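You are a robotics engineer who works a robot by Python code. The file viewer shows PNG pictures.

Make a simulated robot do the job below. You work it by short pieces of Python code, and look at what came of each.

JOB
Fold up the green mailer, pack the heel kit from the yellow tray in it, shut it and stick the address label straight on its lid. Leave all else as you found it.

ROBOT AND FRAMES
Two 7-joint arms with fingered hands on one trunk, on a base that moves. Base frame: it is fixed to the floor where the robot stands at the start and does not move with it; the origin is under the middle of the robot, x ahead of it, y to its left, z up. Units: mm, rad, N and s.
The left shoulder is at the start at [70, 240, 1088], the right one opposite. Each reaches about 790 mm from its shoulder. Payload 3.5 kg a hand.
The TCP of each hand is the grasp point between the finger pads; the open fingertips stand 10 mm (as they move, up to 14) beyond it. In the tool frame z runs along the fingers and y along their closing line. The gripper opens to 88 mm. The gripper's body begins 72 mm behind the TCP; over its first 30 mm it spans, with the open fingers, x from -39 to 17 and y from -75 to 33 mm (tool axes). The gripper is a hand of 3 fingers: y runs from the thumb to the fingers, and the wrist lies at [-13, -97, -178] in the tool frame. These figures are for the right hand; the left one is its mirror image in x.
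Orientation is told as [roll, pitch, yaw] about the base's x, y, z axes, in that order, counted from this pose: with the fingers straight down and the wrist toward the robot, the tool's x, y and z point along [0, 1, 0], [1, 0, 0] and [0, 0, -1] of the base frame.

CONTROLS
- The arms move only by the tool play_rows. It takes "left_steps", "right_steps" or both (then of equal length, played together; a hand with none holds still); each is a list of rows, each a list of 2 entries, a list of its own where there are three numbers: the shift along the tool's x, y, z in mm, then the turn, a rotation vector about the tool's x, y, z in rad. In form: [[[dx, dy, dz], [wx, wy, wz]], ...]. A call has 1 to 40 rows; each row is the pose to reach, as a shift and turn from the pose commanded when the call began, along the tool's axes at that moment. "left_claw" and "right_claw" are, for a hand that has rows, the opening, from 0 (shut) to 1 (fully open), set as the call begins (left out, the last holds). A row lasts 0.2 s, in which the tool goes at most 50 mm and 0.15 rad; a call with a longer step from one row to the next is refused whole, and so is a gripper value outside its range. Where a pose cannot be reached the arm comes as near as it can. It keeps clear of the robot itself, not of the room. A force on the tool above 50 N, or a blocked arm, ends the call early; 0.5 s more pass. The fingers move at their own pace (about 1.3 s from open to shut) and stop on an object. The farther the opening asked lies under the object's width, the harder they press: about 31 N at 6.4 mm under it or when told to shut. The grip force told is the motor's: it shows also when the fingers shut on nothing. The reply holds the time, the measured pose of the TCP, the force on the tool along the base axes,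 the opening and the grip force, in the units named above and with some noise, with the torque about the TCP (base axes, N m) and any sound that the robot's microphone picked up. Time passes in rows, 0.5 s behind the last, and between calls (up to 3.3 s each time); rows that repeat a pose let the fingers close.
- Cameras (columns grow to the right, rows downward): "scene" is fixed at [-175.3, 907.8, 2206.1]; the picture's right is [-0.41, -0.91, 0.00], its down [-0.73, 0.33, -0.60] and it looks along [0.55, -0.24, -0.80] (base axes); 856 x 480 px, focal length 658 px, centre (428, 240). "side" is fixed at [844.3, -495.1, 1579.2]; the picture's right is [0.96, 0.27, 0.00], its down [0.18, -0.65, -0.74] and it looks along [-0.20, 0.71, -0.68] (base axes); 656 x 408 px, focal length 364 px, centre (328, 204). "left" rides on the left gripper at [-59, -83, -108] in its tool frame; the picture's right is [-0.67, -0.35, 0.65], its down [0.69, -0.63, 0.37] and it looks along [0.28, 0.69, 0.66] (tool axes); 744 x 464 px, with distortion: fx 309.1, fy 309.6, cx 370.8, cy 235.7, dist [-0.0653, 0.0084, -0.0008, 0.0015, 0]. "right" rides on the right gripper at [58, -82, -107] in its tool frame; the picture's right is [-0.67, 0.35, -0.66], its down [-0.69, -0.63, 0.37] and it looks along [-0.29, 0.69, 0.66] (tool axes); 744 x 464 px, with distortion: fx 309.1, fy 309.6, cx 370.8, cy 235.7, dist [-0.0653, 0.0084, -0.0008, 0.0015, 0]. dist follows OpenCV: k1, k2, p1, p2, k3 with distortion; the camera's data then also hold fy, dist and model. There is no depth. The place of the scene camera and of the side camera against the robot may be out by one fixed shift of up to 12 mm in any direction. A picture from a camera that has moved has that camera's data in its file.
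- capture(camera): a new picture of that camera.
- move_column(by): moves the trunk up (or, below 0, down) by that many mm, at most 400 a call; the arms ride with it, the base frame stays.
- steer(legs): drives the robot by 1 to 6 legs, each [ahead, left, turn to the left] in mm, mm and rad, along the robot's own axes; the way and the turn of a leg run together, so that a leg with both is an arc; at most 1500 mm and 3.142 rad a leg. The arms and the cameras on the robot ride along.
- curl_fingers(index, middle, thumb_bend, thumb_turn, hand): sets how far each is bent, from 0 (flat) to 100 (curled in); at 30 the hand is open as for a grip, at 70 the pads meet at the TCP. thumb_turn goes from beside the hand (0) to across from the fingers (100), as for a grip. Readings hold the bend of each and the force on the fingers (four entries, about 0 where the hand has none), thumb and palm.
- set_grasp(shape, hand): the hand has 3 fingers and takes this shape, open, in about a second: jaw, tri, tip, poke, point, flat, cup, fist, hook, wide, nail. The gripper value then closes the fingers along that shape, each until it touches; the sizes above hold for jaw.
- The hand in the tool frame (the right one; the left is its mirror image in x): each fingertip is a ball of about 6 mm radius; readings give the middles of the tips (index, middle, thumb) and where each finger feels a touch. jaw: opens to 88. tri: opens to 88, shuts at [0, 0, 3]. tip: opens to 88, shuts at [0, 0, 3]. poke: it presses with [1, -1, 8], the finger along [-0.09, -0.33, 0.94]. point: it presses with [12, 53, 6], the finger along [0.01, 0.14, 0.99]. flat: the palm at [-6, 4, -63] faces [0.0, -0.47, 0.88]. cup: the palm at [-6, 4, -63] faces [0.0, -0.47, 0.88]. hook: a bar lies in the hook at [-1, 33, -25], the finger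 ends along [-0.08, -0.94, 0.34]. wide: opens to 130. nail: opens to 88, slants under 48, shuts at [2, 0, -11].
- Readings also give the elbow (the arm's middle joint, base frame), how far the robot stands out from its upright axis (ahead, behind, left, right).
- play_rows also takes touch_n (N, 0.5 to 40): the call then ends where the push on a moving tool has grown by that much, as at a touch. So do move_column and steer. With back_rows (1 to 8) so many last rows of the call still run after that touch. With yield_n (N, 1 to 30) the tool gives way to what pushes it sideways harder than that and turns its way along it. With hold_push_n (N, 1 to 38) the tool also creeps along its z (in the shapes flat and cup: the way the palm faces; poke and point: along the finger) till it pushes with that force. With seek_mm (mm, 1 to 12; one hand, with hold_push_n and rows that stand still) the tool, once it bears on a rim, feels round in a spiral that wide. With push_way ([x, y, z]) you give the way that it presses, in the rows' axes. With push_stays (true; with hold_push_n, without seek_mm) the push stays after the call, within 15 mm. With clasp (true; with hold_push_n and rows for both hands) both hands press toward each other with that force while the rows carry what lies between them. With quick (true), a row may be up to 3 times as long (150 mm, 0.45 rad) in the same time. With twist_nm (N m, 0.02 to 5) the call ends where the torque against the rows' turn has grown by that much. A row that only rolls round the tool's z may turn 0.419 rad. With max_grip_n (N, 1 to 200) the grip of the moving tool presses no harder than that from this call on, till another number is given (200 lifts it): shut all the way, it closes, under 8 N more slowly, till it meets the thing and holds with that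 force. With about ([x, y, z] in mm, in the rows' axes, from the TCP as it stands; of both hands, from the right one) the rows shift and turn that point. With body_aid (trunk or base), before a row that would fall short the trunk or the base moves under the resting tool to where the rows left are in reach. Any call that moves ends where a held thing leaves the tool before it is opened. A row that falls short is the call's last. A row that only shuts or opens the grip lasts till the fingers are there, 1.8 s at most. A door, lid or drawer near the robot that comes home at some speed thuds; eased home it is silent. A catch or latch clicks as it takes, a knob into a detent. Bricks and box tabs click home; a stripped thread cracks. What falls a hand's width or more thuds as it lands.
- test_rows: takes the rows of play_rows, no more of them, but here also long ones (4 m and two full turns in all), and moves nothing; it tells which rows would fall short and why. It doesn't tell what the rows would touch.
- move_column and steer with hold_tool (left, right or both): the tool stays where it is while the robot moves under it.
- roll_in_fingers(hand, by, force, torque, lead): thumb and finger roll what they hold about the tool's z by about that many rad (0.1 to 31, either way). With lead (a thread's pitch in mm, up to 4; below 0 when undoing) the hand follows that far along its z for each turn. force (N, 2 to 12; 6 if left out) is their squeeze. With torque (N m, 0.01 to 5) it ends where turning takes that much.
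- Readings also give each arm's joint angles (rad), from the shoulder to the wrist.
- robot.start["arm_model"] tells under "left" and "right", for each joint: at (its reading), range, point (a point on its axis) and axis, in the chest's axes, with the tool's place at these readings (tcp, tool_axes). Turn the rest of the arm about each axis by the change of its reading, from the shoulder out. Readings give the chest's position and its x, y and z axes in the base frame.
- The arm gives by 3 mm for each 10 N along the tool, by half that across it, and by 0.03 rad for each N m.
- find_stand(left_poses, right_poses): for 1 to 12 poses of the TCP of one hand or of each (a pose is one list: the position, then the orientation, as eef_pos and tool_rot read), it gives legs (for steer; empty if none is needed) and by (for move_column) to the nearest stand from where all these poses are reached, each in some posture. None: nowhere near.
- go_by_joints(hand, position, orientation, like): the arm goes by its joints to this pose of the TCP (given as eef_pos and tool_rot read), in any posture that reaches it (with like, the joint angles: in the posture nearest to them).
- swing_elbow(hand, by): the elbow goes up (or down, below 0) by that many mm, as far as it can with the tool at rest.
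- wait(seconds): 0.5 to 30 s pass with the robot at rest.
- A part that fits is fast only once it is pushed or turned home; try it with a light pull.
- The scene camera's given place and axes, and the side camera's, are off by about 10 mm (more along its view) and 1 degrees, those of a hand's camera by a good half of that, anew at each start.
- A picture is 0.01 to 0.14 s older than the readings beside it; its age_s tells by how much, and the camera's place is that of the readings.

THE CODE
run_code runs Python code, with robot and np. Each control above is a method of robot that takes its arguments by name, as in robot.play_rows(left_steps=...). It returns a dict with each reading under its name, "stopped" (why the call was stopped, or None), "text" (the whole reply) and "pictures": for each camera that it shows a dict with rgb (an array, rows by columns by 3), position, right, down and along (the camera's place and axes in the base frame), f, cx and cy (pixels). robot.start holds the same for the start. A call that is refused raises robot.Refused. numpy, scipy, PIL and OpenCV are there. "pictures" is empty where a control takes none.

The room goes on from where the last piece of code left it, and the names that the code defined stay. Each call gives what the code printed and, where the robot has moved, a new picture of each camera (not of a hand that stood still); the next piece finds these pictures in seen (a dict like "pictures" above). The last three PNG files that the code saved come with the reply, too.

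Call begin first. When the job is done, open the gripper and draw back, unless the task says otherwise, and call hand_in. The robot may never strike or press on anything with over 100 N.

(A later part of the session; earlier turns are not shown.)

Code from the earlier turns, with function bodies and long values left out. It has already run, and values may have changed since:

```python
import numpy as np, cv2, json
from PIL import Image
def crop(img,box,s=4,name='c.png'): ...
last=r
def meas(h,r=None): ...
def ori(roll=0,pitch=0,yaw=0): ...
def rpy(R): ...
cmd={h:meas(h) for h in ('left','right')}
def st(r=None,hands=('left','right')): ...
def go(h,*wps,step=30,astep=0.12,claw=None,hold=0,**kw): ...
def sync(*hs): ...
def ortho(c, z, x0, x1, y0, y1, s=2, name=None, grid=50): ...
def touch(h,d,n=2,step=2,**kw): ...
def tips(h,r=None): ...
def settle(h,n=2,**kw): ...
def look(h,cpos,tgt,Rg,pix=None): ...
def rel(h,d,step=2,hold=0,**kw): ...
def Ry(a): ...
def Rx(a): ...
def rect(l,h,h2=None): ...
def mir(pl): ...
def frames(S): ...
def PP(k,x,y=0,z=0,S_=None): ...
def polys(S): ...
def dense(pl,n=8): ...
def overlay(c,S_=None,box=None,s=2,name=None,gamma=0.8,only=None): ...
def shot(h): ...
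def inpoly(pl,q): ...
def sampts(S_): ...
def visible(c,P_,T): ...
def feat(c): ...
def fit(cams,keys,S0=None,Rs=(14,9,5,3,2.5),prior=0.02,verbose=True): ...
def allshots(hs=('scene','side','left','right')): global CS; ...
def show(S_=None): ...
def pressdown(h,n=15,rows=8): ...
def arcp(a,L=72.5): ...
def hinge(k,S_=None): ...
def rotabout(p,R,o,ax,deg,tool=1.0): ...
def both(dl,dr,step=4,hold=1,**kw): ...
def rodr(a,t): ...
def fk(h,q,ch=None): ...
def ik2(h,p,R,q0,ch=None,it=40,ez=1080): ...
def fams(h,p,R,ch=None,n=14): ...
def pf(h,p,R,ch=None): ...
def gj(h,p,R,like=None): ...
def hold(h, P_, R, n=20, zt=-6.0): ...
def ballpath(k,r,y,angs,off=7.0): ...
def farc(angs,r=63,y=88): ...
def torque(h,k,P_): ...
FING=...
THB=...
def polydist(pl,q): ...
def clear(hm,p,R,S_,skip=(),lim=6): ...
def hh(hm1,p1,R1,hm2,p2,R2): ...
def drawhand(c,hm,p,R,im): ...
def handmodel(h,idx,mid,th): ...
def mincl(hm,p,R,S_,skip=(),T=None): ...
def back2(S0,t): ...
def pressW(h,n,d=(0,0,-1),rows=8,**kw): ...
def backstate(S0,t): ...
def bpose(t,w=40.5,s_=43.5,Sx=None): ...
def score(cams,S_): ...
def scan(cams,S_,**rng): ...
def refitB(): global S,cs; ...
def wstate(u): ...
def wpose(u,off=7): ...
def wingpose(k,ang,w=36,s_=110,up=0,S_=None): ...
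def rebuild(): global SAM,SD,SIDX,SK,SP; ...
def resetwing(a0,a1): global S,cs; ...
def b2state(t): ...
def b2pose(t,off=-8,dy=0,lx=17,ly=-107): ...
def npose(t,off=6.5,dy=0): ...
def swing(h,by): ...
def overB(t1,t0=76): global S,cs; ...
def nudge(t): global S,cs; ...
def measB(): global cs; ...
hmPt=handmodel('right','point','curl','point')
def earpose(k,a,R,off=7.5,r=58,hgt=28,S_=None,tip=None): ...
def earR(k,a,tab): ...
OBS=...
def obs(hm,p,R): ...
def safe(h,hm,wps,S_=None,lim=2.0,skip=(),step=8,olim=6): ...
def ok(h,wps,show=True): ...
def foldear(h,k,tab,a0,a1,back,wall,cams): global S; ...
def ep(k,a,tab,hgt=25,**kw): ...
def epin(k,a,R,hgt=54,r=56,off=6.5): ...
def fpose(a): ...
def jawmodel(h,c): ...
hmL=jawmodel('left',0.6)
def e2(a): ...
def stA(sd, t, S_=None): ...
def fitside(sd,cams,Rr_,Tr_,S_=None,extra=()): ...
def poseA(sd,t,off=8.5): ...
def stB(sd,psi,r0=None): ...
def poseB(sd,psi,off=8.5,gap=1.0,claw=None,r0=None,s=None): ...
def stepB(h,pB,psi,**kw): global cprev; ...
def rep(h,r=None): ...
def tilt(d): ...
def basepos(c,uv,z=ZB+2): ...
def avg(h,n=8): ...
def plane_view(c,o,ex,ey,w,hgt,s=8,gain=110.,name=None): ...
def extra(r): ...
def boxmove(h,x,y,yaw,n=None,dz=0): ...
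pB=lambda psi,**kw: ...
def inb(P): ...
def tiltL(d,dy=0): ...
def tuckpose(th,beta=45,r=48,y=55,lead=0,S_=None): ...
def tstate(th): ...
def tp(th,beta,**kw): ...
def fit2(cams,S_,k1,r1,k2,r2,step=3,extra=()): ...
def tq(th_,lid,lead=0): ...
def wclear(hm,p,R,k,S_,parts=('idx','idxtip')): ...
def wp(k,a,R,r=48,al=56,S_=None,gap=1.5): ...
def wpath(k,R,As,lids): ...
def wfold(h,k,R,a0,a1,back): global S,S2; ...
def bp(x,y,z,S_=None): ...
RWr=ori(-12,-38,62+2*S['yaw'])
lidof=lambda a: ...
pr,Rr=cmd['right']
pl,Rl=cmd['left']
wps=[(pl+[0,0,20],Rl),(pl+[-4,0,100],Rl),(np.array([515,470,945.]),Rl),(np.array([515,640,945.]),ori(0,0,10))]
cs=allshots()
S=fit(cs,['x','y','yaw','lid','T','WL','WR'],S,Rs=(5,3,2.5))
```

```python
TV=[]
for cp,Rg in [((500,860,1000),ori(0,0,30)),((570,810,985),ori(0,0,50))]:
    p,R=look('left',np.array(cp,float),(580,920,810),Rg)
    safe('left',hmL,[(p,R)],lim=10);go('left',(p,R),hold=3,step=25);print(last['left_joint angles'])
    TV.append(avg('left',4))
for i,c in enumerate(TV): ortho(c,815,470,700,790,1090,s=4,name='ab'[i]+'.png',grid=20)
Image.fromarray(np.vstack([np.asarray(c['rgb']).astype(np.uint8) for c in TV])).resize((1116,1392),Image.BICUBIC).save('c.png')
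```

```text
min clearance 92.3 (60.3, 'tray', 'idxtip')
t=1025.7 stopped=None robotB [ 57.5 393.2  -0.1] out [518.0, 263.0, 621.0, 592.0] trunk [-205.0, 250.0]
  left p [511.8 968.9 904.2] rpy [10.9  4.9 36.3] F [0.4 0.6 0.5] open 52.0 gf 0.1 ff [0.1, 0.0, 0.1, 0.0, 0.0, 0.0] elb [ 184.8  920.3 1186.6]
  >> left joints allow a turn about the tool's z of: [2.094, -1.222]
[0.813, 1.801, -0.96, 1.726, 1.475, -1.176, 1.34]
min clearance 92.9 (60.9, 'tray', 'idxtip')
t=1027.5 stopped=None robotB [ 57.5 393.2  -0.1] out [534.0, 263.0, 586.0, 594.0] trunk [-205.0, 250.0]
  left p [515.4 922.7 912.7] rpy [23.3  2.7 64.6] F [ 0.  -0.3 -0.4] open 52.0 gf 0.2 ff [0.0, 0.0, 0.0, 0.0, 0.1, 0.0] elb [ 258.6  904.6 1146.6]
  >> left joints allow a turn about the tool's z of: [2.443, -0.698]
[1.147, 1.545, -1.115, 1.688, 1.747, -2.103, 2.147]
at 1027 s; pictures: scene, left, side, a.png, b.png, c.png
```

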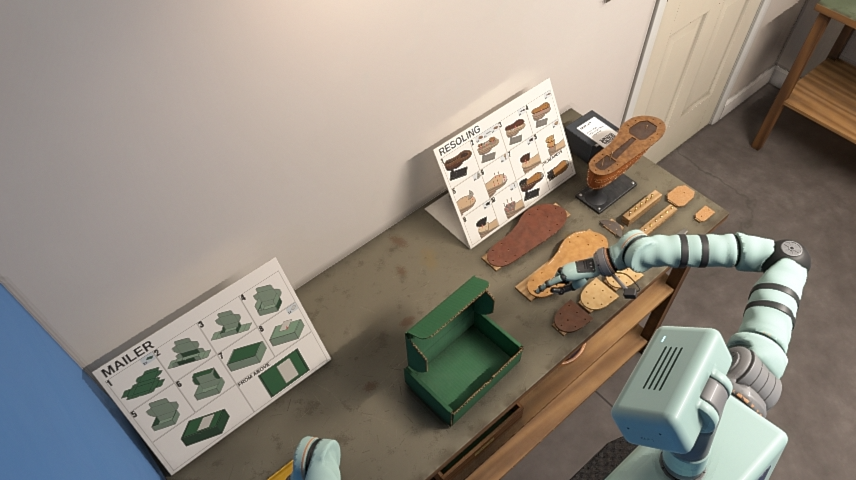

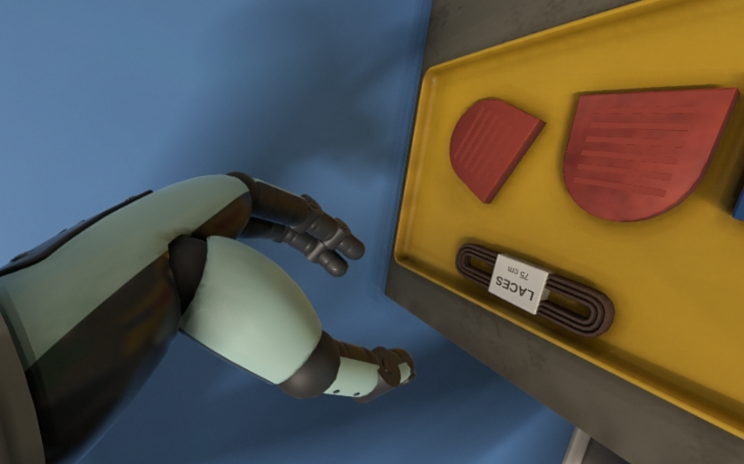

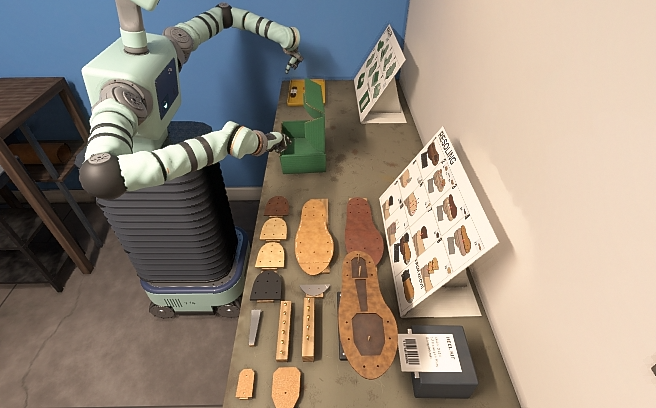

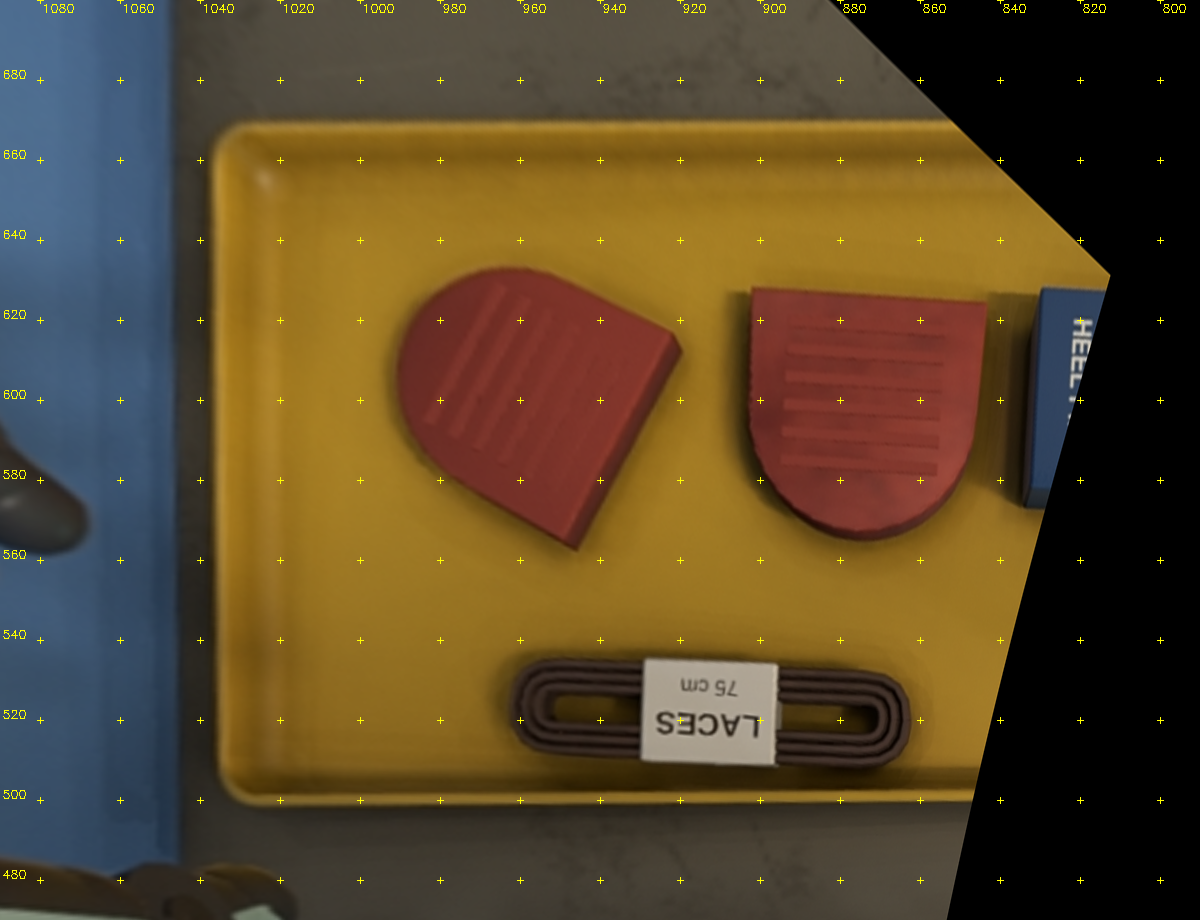

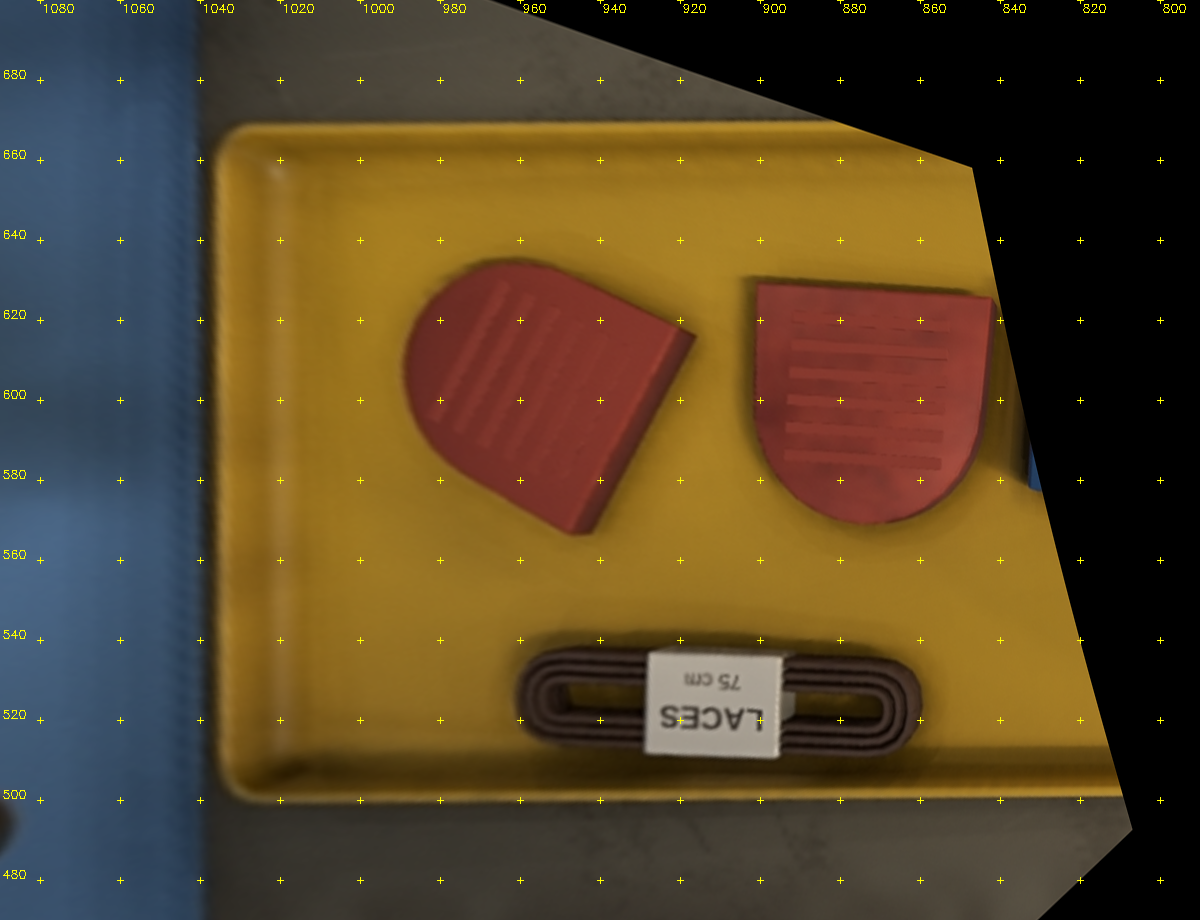

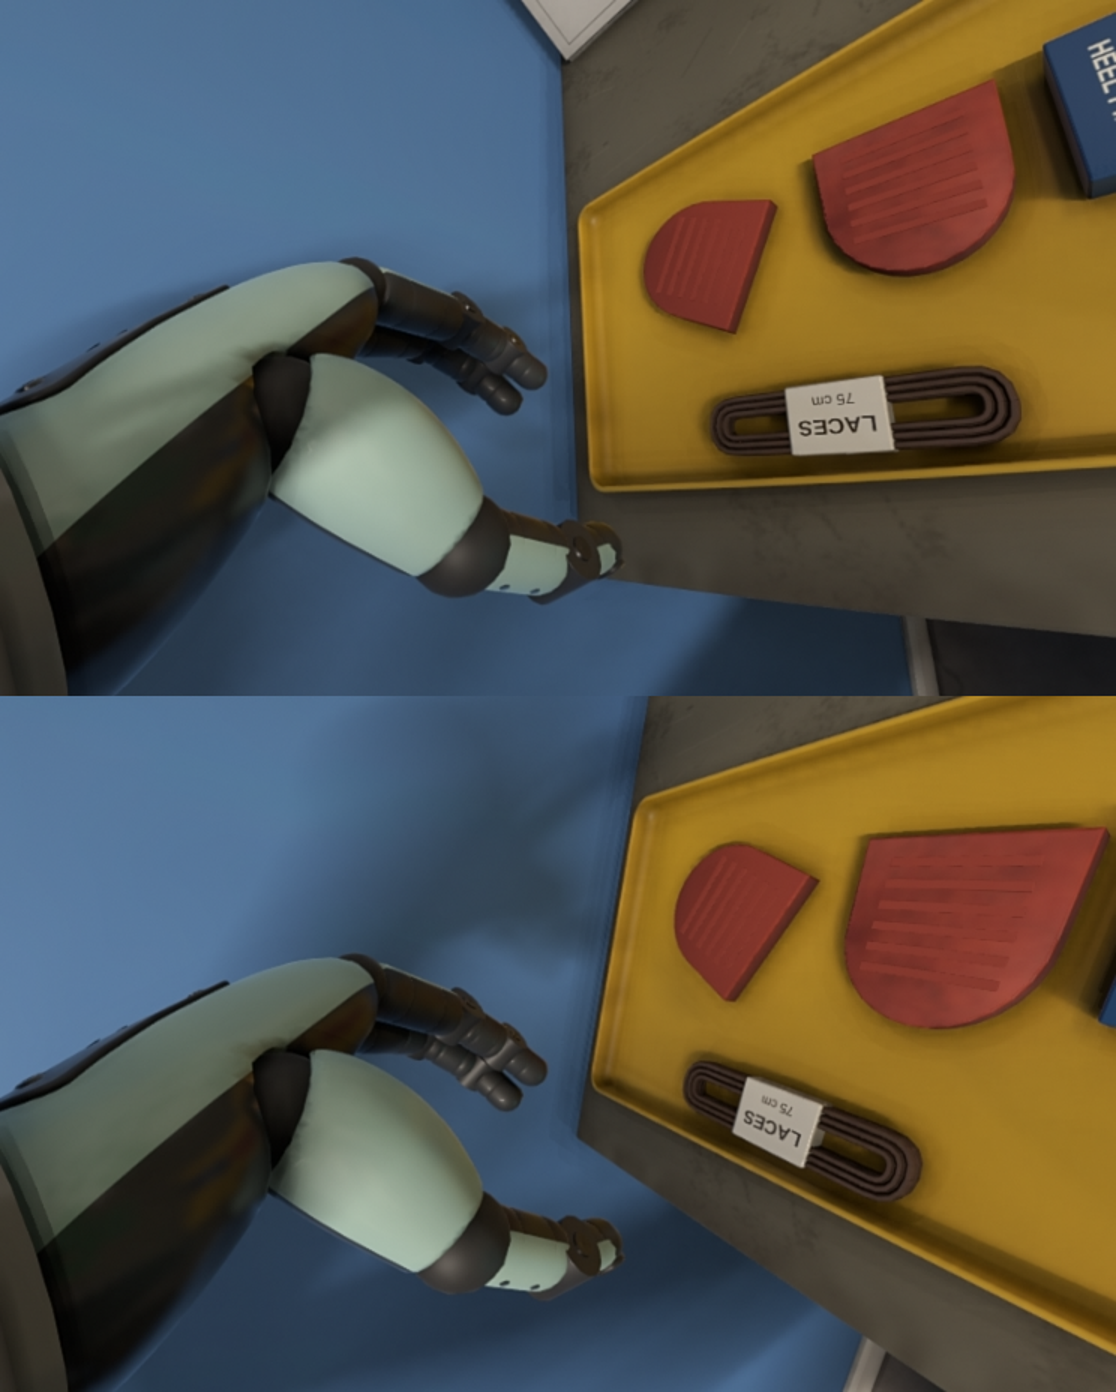

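```python
OBS['tray']=((497,672),(770,1040),824);OBS['wall']=((-500,1042),(1058,1300),3000)
for cp,Rg in [((490,760,1000),ori(0,0,20)),((560,720,990),ori(0,0,35))]:
    p,R=look('left',np.array(cp,float),(585,830,810),Rg)
    safe('left',hmL,[(p,R)],lim=10);go('left',(p,R),hold=3,step=25);print(last['left_joint angles'])
    TV.append(avg('left',4))
for i,c in enumerate(TV[2:]): ortho(c,815,470,700,720,1020,s=4,name='ab'[i]+'.png',grid=20)
```

```text
min clearance 100.2 (77.0, 'tray', 'idxtip')
t=1029.3 stopped=None robotB [ 57.6 393.2  -0.1] out [518.0, 263.0, 599.0, 593.0] trunk [-198.0, 257.0]
  left p [517.3 874.1 914.5] rpy [14.9  0.9 29.5] F [-0.9 -1.2  0.1] open 52.0 gf 0.0 ff [0.0, 0.0, 0.0, 0.0, 0.1, 0.0] elb [ 200.4  916.7 1179.8]
  >> left joints allow a turn about the tool's z of: [2.269, -0.873]
[0.967, 1.763, -0.998, 2.04, 1.375, -1.464, 1.641]
min clearance 105.4 (82.2, 'tray', 'idxtip')
t=1030.8 stopped=None robotB [ 57.5 393.2  -0.1] out [533.0, 263.0, 568.0, 594.0] trunk [-198.0, 257.0]
  left p [529.7 843.5 921.3] rpy [26.2  4.1 51.6] F [-0.2  0.2 -0.7] open 52.0 gf 0.1 ff [0.1, 0.0, 0.1, 0.0, 0.0, 0.0] elb [ 289.5  891.7 1137.5]
  >> left joints allow a turn about the tool's z of: [2.269, -0.524]
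[1.239, 1.438, -1.133, 1.834, 1.826, -2.276, 2.213]
at 1031 s; pictures: scene, left, side, a.png, b.png
```

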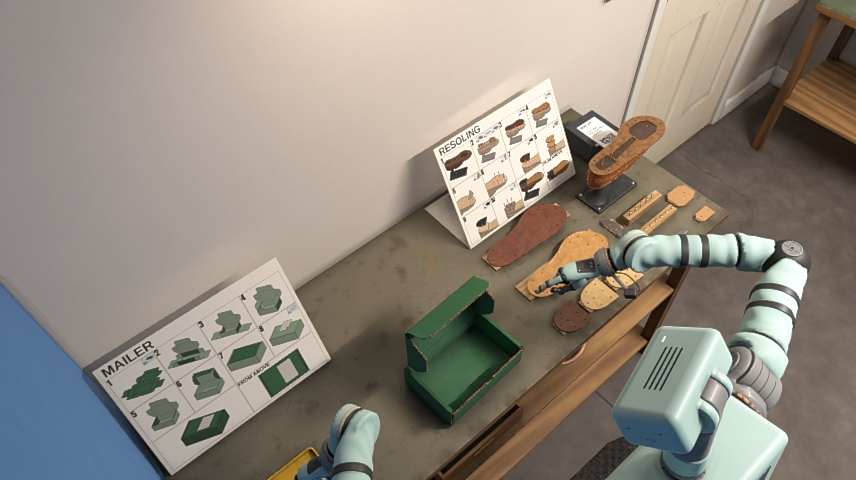

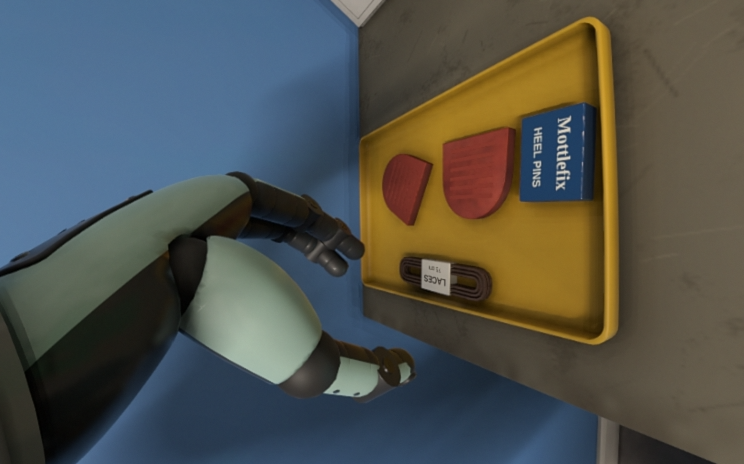

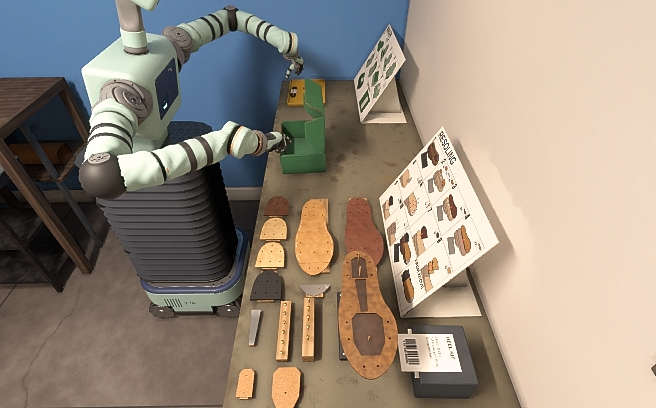

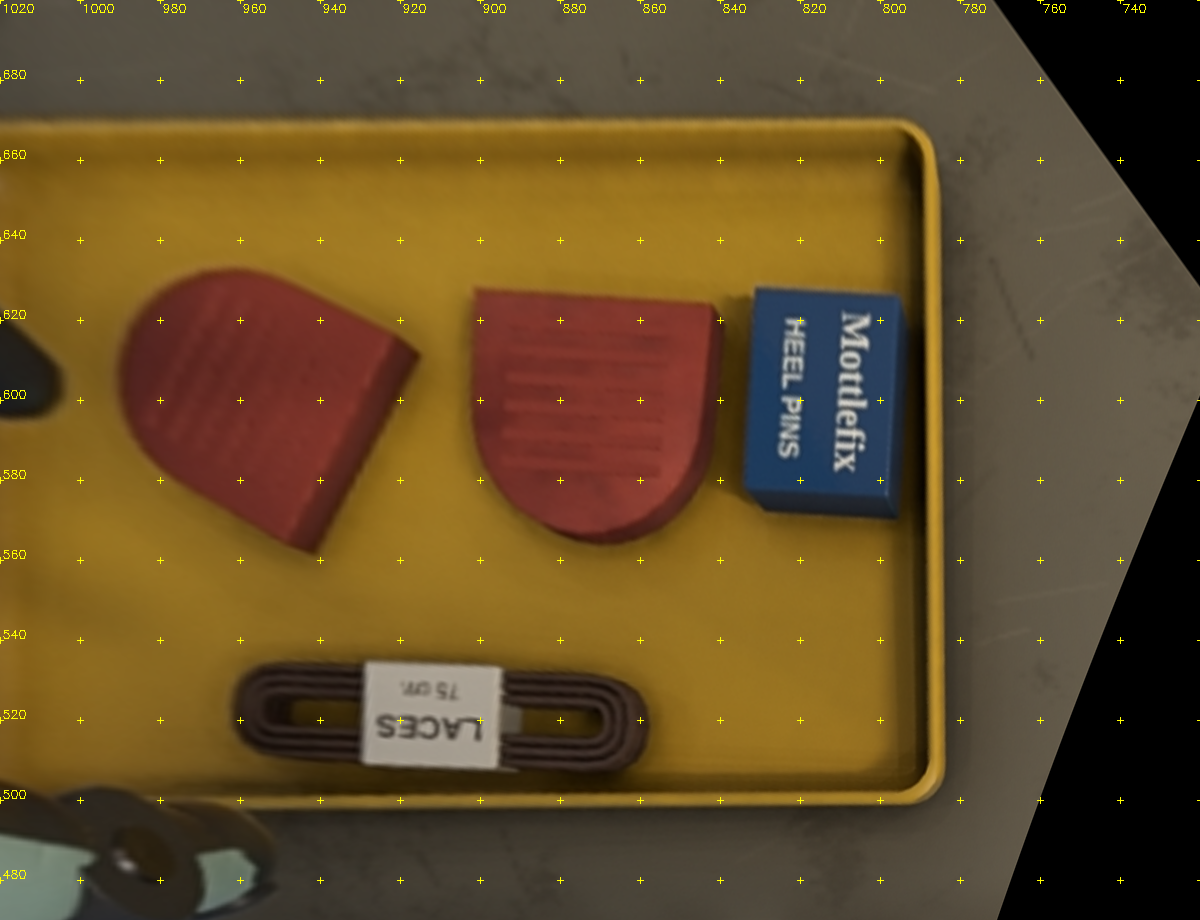

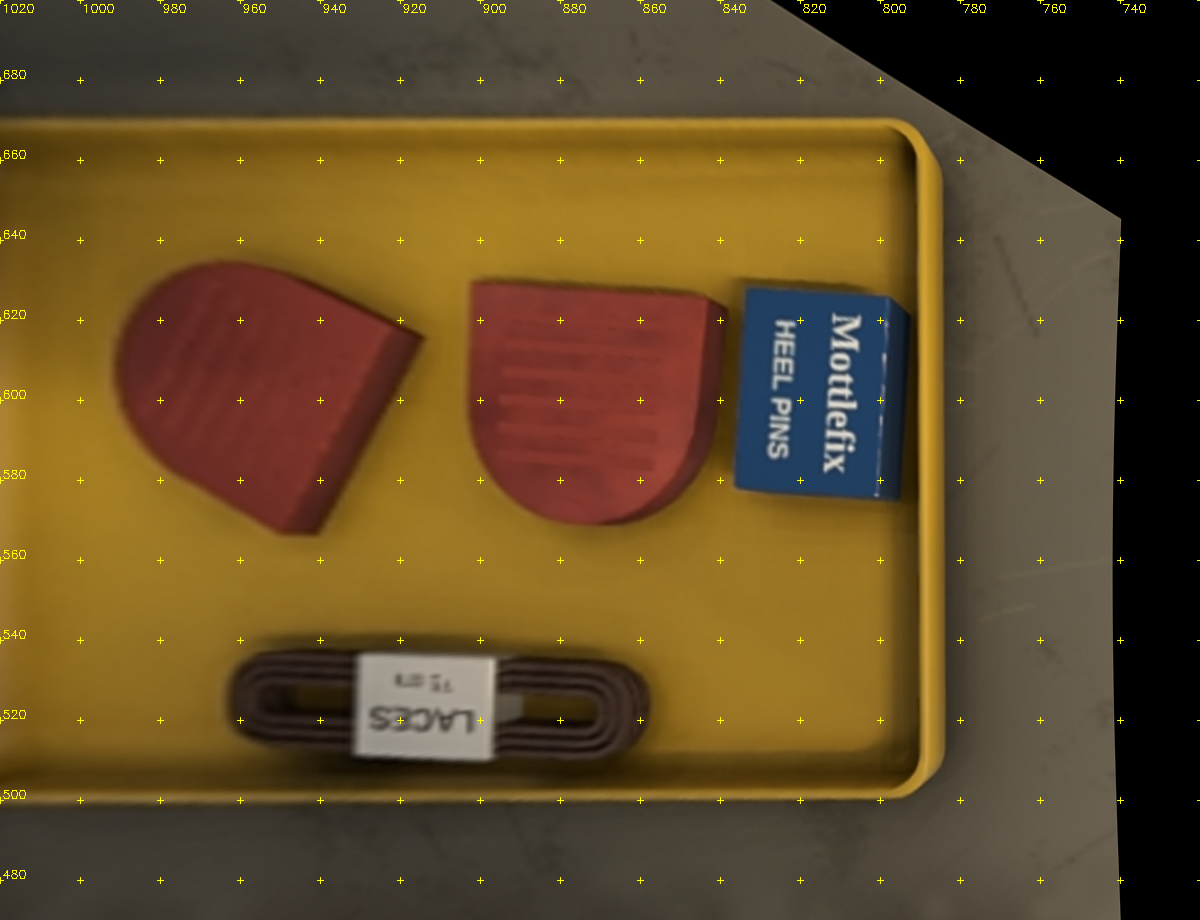

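```python
def trio(*o):
    A=np.zeros((3,3));b=np.zeros(3);L=[]
    for i,u,v in o:
        P=np.array([700-v/4,(1090 if i<2 else 1020)-u/4,815.]);c=TV[i]['position'];d=(P-c)/np.linalg.norm(P-c);M=np.eye(3)-np.outer(d,d);A+=M;b+=M@c;L.append((c,M))
    p=np.linalg.solve(A,b);return p,np.array([np.linalg.norm(M@(p-c)) for c,M in L])
Fe={'A1t':[(0,671,333),(1,678,327),(2,394,336),(3,393,323)],'A1b':[(0,682,351),(1,697,336),(2,420,355),(3,426,338)],
'A2t':[(0,565,531),(1,573,524),(2,290,535),(3,286,523)],'A2b':[(0,577,550),(1,592,533),(2,314,554),(3,318,535)],
'B1':[(0,751,287),(1,756,283),(2,474,288),(3,471,282)],'B2':[(0,986,302),(1,991,298),(2,711,305),(3,708,296)],
'P1':[(0,1041,287),(2,755,287),(3,746,288)],'P2':[(2,898,296),(3,888,296)],'P3':[(0,1029,486),(2,744,486),(3,734,487)],'P4':[(2,887,496),(3,878,497)],'P4b':[(2,899,518),(3,900,500)],
'L1':[(0,644,659),(1,647,652),(2,365,661),(3,358,653)],'L2':[(0,778,664),(1,783,656),(2,502,667),(3,496,657)],'L3':[(0,641,760),(1,644,753),(2,362,764),(3,354,755)],'L4':[(0,775,765),(1,779,757),(2,499,768),(3,493,760)]}
KF={}
for k,o in Fe.items():
    KF[k],e=trio(*o);print(k,KF[k],e)
print([c['position'] for c in TV])
print(FING,THB)
```

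```text
A1t [618.9 923.5 812.2] [0.4 1.  1.1 1.4]
A1b [618.  922.4 805.9] [0.1 1.1 0.7 0.7]
A2t [568.6 950.4 812. ] [0.3 1.1 1.1 1.4]
A2b [566.  950.3 805.8] [0.4 1.1 0.9 1.2]
B1 [629.5 902.5 813.8] [0.3 0.8 0.4 0.8]
B2 [625.9 843.2 813.3] [0.2 0.7 0.7 1. ]
P1 [626.  830.4 818.7] [0.2 0.6 0.8]
P2 [624.  795.5 818.7] [0.9 0.9]
P3 [577.3 833.3 818.4] [0.3 0.7 1. ]
P4 [575.  798.3 818.2] [0.8 0.8]
P4b [575.3 797.9 805.7] [1. 1.]
L1 [536.  929.9 813.9] [0.7 1.  0.9 1.4]
L2 [534.8 896.2 813. ] [0.5 1.1 1.1 1.5]
L3 [510.4 930.7 813.8] [0.6 1.1 1.3 1.6]
L4 [509.2 896.9 813.1] [0.4 1.  1.  1.3]
[array([499.2, 860.6, 998.2]), array([569.4, 810.7, 984.1]), array([488.6, 759.1, 999.7]), array([560.1, 722.2, 990.3])]
{'open': [(44, -30), (50, -10), (49.4, 2.2)], 'half': [(43, -28), (38, -6), (28, 3)], 'j3': [(34, -27), (28, -6), (19, 3)], 'shut': [(16, -28), (8, -7), (0, 2.5)], 'nail': [(51, -35), (42, -15), (27.5, -11)], 'curl': [(27, -24), (3, -25), (-3, -39)], 'point': [(51, -33), (57, -10), (53, 1)], 'flat': [(64, -47), (79, -31), (86, -19)], 'wide': [(61, -46), (72, -24), (71, -12)], 'hook': [(56, -38), (44, -14), (30, -10)]} {'open': [(0, -38, -43), (0, -47, -14), (0, -50, 1.5)], 'half': [(0, -37, -43), (0, -36, -13), (0, -28.5, 2.3)], 'j3': [(0, -31, -42), (0, -26, -12), (0, -19, 2.5)], 'shut': [(0, -22, -40), (0, -8, -14), (0, -6, 2)], 'nail': [(0, -38, -43), (0, -46, -15), (0, -29, -11.8)], 'poke': [(3, -39, -42), (4, -18, -21), (5, -3, -35)], 'wide': [(0, -38, -43), (0, -57, -21), (0, -71, -12)], 'point': [(6, -15, -42), (10, 10, -20), (15, 28, -21)], 'flat': [(36, 8, -62), (38, 34, -48), (33, 50, -38)]}
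at 1031 s; pictures: none, as the robot has not moved
```

```python
KIT={'pins':((600.6,814.4),-3.4,49),'heelB':((597.9,874.8),-3.5,60),'heelA':((607.9,963.4),61.9,60),'laces':((522.6+14,913.4),-2,26)}
for k,(c,yw,w) in KIT.items():
    p=np.array([*c,815.]);R=ori(0,0,yw);hm=jawmodel('left',min(1,(w+16)/88));W=p+hm[0][:,:3]@R.T
    print(k,'max Y',(W[:,1]+hm[0][:,3]).max());pf('left',p,R)
for k,xy,w in [('heel',(16,-60),60),('heel',(16,58),60),('heel',(10,58),60),('pins',(24,0),49),('laces',(-28,0),26),('laces',(-33,0),26)]:
    for yw,pt in((0,0),(12,0),(-12,0),(0,8)):
        R=ori(0,pt,yw+S['yaw']);hm=jawmodel('left',(w+7)/88);p=bp(*xy,11)
        d={}
        for dz in(0,30,60,90):
            for kk,v in clear(hm,p+[0,0,dz],R,S,lim=10).items():
                if 'base' not in kk and 'table' not in kk: d[kk]=min(v,d.get(kk,99))
        print(k,xy,yw,pt,sorted(d.items(),key=lambda t:t[1])[:3])
```

```text
pins max Y 876.1298359998772
left [600.6 814.4 815. ] [ 0.   0.  -3.4]
     [1.06, 1.51, -1.31, 1.66, 1.32, -0.6, 0.8] 0.86 [ 259.   904.6 1123.5]
     [1.41, 1.51, -1.77, 1.66, -2.09, 0.44, -2.47] 0.53 [ 276.9  893.9 1157. ]
heelB max Y 936.6974607143653
left [597.9 874.8 815. ] [ 0.   0.  -3.5]
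     [1.11, 1.55, -1.42, 1.5, 1.67, -0.46, 0.36] 1.01 [ 252.3  907.1 1134.4]
     [1.87, 1.39, -2.54, 1.48, 0.02, 0.08, 2.09] 0.02 [ 309.1  864.8 1203.9]
     [1.22, 1.55, -1.57, 1.5, -1.65, 0.41, -3.0] 0.0 [ 257.8  904.2 1143.8]
     [0.48, 1.3, -0.4, 1.47, -2.14, 0.94, 3.0] 0.0 [ 218.2  907.8 1035. ]
heelA max Y 1015.829501460656
left [607.9 963.4 815. ] [ 0.   0.  61.9]
     [1.08, 1.38, -1.25, 1.29, 1.29, -1.22, 1.88] 1.12 [ 285.2  890.8 1101.7]
     [1.37, 1.4, -1.72, 1.29, -2.34, 1.06, -1.78] 0.52 [ 302.7  880.8 1137.1]
laces max Y 972.7773319313908
left [536.6 913.4 815. ] [ 0.  0. -2.]
     [0.99, 1.72, -1.43, 1.62, 1.76, -0.33, 0.21] 0.84 [ 206.4  919.6 1159.6]
     [0.14, 1.37, -0.14, 1.58, -2.05, 0.88, 2.98] 0.03 [ 158.2  923.7 1047.3]
     [1.88, 1.61, -2.56, 1.6, -0.18, 0.07, 2.14] 0.01 [ 251.3  895.4 1206.6]
heel (16, -60) 0 0 [('idx/B', 7.5), ('mid/B', 7.5), ('idx/lid', 7.6)]
heel (16, -60) 12 0 [('idx/B', 7.5), ('idx/lid', 7.6), ('idxtip/B', 7.8)]
heel (16, -60) -12 0 [('mid/lid', 6.1), ('mid/B', 6.3), ('midtip/B', 6.6)]
heel (16, -60) 0 8 [('idx/lid', 4.1), ('mid/lid', 4.1), ('idx/B', 4.3)]
heel (16, 58) 0 0 [('idx/B', 7.5), ('mid/B', 7.5), ('idx/lid', 7.6)]
heel (16, 58) 12 0 [('idx/B', 7.5), ('idx/lid', 7.6), ('idxtip/B', 7.8)]
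heel (16, 58) -12 0 [('mid/lid', 6.1), ('mid/B', 6.3), ('midtip/B', 6.6)]
heel (16, 58) 0 8 [('idx/lid', 4.1), ('mid/lid', 4.1), ('idx/B', 4.3)]
heel (10, 58) 0 0 []
heel (10, 58) 12 0 []
heel (10, 58) -12 0 []
heel (10, 58) 0 8 []
pins (24, 0) 0 0 [('idx/lid', -0.2), ('mid/lid', -0.2), ('idx/B', 0.3)]
pins (24, 0) 12 0 [('idx/lid', -0.1), ('idx/B', 0.4), ('idxtip/B', 2.7)]
pins (24, 0) -12 0 [('mid/lid', -1.6), ('mid/B', -1.1), ('midtip/B', 1.6)]
pins (24, 0) 0 8 [('idx/lid', -3.6), ('mid/lid', -3.6), ('idx/B', -3.3)]
laces (-28, 0) 0 0 [('thm/F', 1.6), ('th/F', 4.5), ('thtip/F', 9.5)]
laces (-28, 0) 12 0 [('thm/F', 2.2), ('th/F', 5.2)]
laces (-28, 0) -12 0 [('thm/F', 2.2), ('th/F', 5.2)]
laces (-28, 0) 0 8 [('thm/F', 9.8)]
laces (-33, 0) 0 0 [('thm/F', -3.3), ('th/F', -0.5), ('thtip/F', 4.5)]
laces (-33, 0) 12 0 [('thm/F', -2.8), ('th/F', 0.2), ('thtip/F', 5.2)]
laces (-33, 0) -12 0 [('thm/F', -2.8), ('th/F', 0.2), ('thtip/F', 5.2)]
laces (-33, 0) 0 8 [('thm/F', 4.9), ('th/F', 5.7), ('thtip/F', 6.5)]
at 1031 s; pictures: none, as the robot has not moved
```

```python
def pre(k,extra=16):
    c,yw,w=KIT[k];R=ori(0,0,yw);cl=min(1,(w+extra)/88);hm=jawmodel('left',cl)
    wps=[(np.array([*c,880.]),R),(np.array([*c,842.]),R)]
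    safe('left',hm,wps,lim=10,olim=2);go('left',*wps,step=25,claw=cl,hold=3,max_grip_n=10,quiet=True)
    sync('left');go('left',(np.array([*c,820.]),R),step=6,hold=2,touch_n=3)
    print(tips('left'),last['left_joint angles'])
pre('pins')
c=shot('left');crop(c['rgb'],(180,100,620,440),3,'a.png')
```

```text
min clearance 32.6 (9.4, 'tray', 'idxtip')
t=1035.2 stopped=None robotB [ 57.5 393.2  -0.1] out [607.0, 263.0, 581.0, 593.0] trunk [-198.0, 257.0]
  left p [601.3 813.1 817.2] rpy [ 0.  -0.2 -3.7] F [-0.7 -0.3  0.1] open 64.5 gf 0.0 ff [0.0, 0.0, 0.0, 0.1, 0.0, 0.0] elb [ 243.3  911.3 1087.9]
  >> left joints allow a turn about the tool's z of: [1.92, -1.571]
[[639.3 805.8 812.6]
 [639.1 819.6 814.6]
 [562.2 815.8 814.6]] [0.747, 1.443, -0.846, 1.669, 1.34, -0.785, 0.737]
at 1035 s; pictures: scene, left, side, a.png
```

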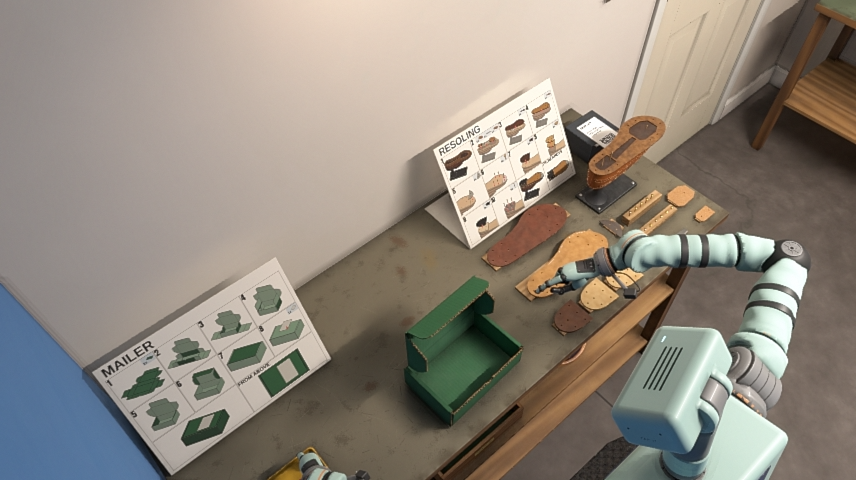

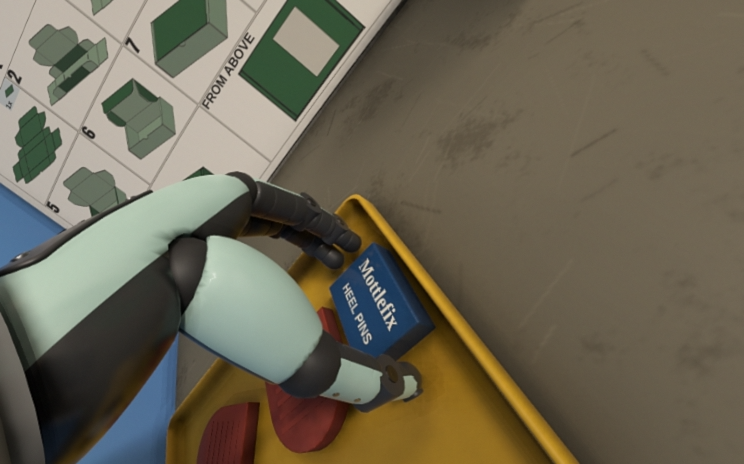

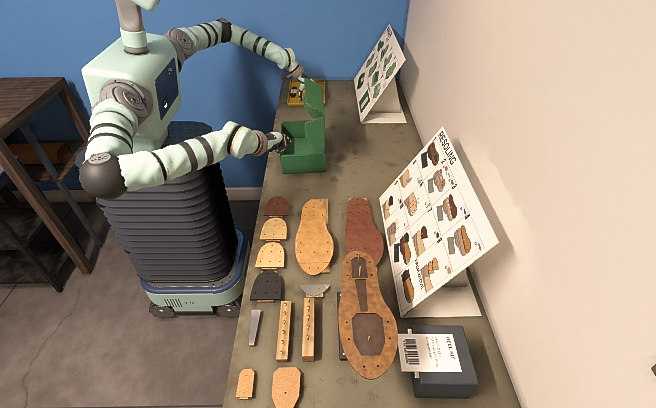

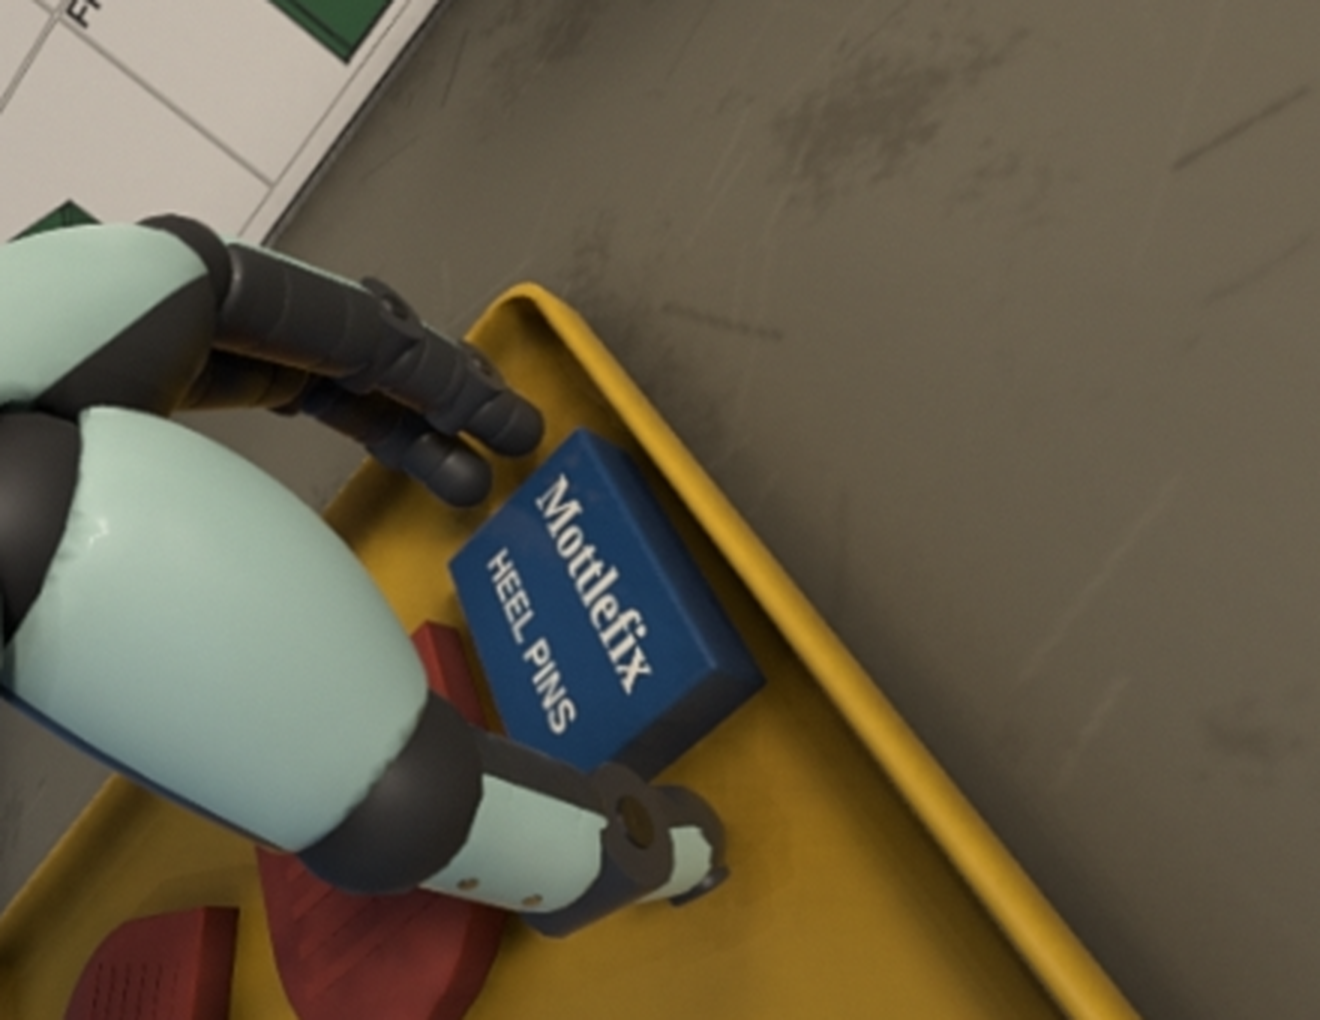

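```python
def grab(k,up=1.0,floor=True):
    if floor:
        touch('left',[0,0,-10],2,step=1,quiet=True);print('floor',meas('left')[0],tips('left')[:,2],last['stopped'] is not None,last['left_finger forces'])
        sync('left');rel('left',[0,0,up],hold=1,quiet=True)
    settle('left',9,left_claw=0.0,max_grip_n=10);rep('left')
    sync('left');rel('left',[0,0,24],step=6,hold=1,quiet=True);rep('left')
grab('pins')
c=shot('left');crop(c['rgb'],(180,100,620,440),3,'a.png')
```

```text
floor [601.4 812.8 814.6] [810.  812.1 812. ] True [0.0, 0.3, 0.1, 0.1, 0.0, 0.1]
  F [0.6 1.  0. ] open 45.0 gf 10.0 ff [5.9, 3.6, 0.1, 0.0, 9.6, 0.0] tips [ 28.4  28.  -29.3] None {}
  F [-0.2  0.7  0.3] open 45.0 gf 10.1 ff [5.9, 3.6, 0.0, 0.0, 9.5, 0.0] tips [ 28.4  28.  -29.3] None {}
at 1042 s; pictures: scene, left, side, a.png
```

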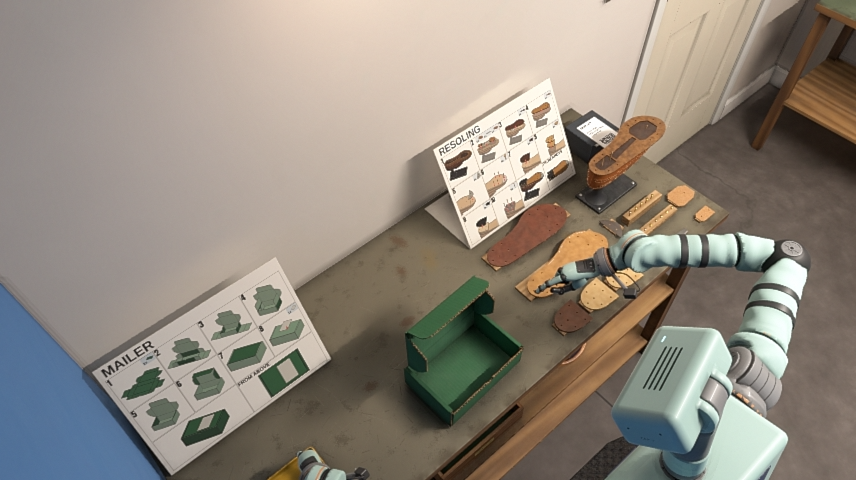

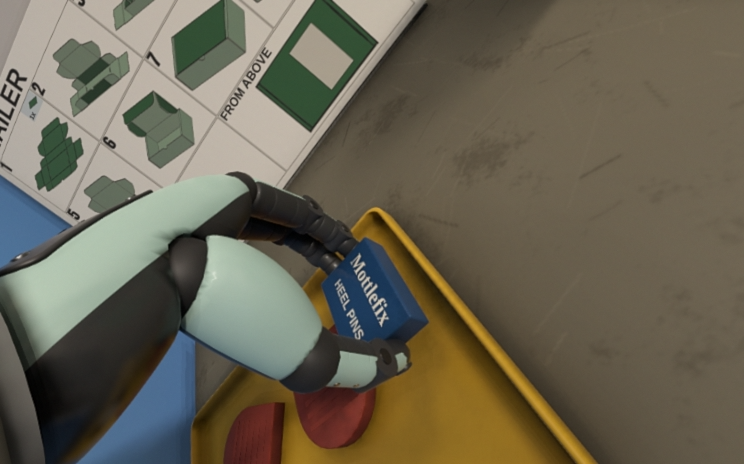

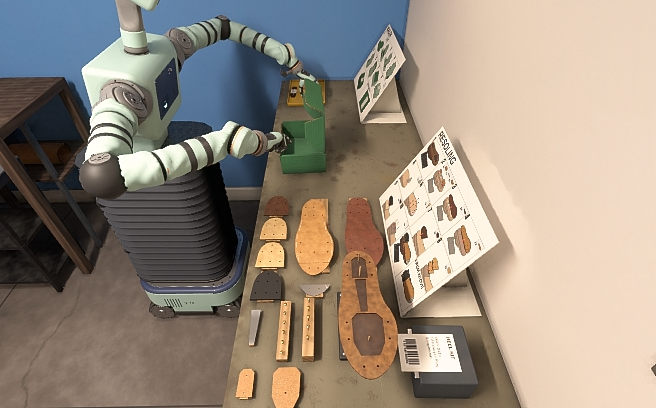

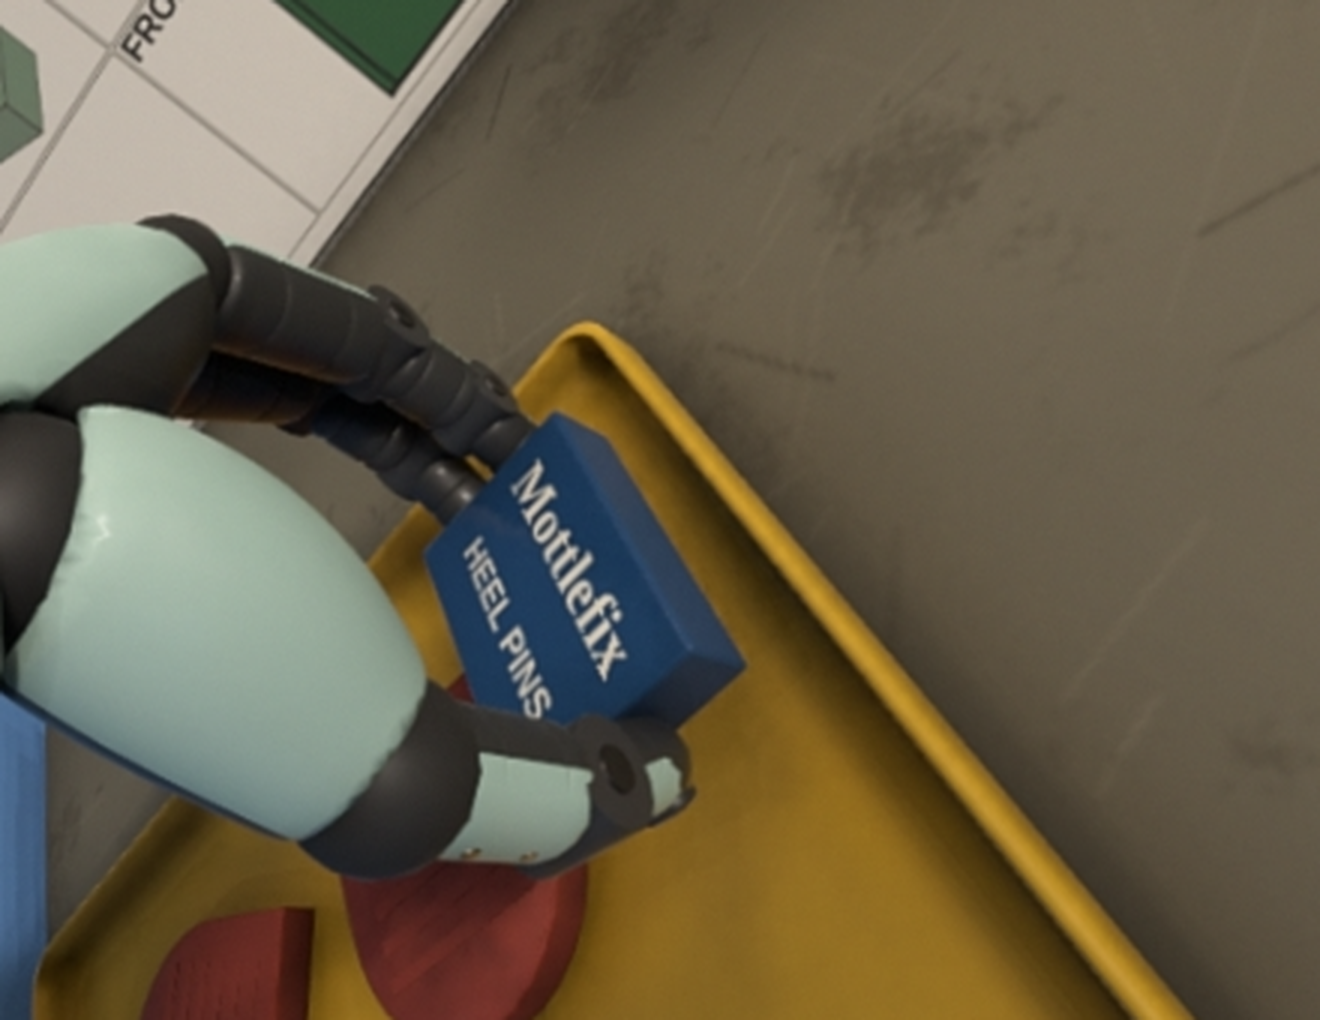

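```python
def carry(xy,w,pt=0,yw=0):
    sync('left');p,R=cmd['left'];R2=ori(0,pt,S['yaw']+yw);hm=jawmodel('left',min(1,(w+8)/88))
    wps=[(np.array([p[0]-15,p[1]-20,900.]),R),(np.array([520,620,915.]),ori(0,0,S['yaw'])),(bp(-68,min(xy[1],45),112),R2),(bp(xy[0]-6,xy[1],102),R2),(bp(*xy,60),R2)]
    safe('left',hm,wps,lim=4,olim=4);go('left',*wps,step=22,hold=2,quiet=True);rep('left')
    sync('left');go('left',(bp(*xy,22),R2),step=8,hold=2,quiet=True);print(inb(meas('left')[0]),clear(hm,*meas('left'),S,lim=8))
def put(xy,w):
    touch('left',[0,0,-16],1.8,step=1,quiet=True);print('down',inb(meas('left')[0]),last['stopped'] is not None);rep('left')
    sync('left');settle('left',5,left_claw=min(1,(w+8)/88));rep('left')
    sync('left');p,R=cmd['left'];hm=jawmodel('left',min(1,(w+8)/88))
    wps=[(p+[0,0,25],R),(bp(xy[0]-4,xy[1],100),R),(bp(-68,min(xy[1],45),115),R)]
    safe('left',hm,wps,lim=2,skip=('idxtip','midtip','thtip'));go('left',wps[0],step=6,quiet=True);go('left',*wps[1:],step=22,hold=1,quiet=True)
carry((13,0),49);put((13,0),49)
cs=allshots();S=fit(cs,['x','y','yaw','lid','T','WL','WR'],S,Rs=(5,3,2.5))
```

```text
min clearance 11.6 (12.6, 'tray', 'idxtip')
  F [-0.9 -0.   0.1] open 44.8 gf 9.6 ff [5.2, 4.8, 0.0, 0.0, 10.0, 0.0] tips [ 27.8  26.6 -29.5] None {}
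[13.6 -2.6 20.6] {}
down [13.6 -2.6 11.3] True
  F [ 1.2  0.1 -0.6] open 44.7 gf 10.0 ff [5.8, 3.9, 0.0, 0.0, 9.7, 0.0] tips [ 27.8  26.6 -29.6] stopped in row 13 (left hand): the force on the tool changed by as much as was asked; the commanded pose now lies on the row's line, as far along as the tool got {}
  F [ 0.3 -0.4  1.4] open 58.9 gf 0.0 ff [0.0, 1.7, 0.0, 0.1, 0.1, 0.1] tips [ 35.4  35.8 -35. ] None {}
min clearance 11.2 (188.8, 'soles', 'cam')
fit {'x': 590.7, 'y': 413.4, 'yaw': 3.8, 'lid': 2.5, 'T': 61.8, 'WL': 93.7, 'WR': 92.1} med 0.4 n 1650 {'lid': 206, 'T': 221, 'WL': 95, 'WR': 137}
at 1059 s; pictures: scene, left, side
```

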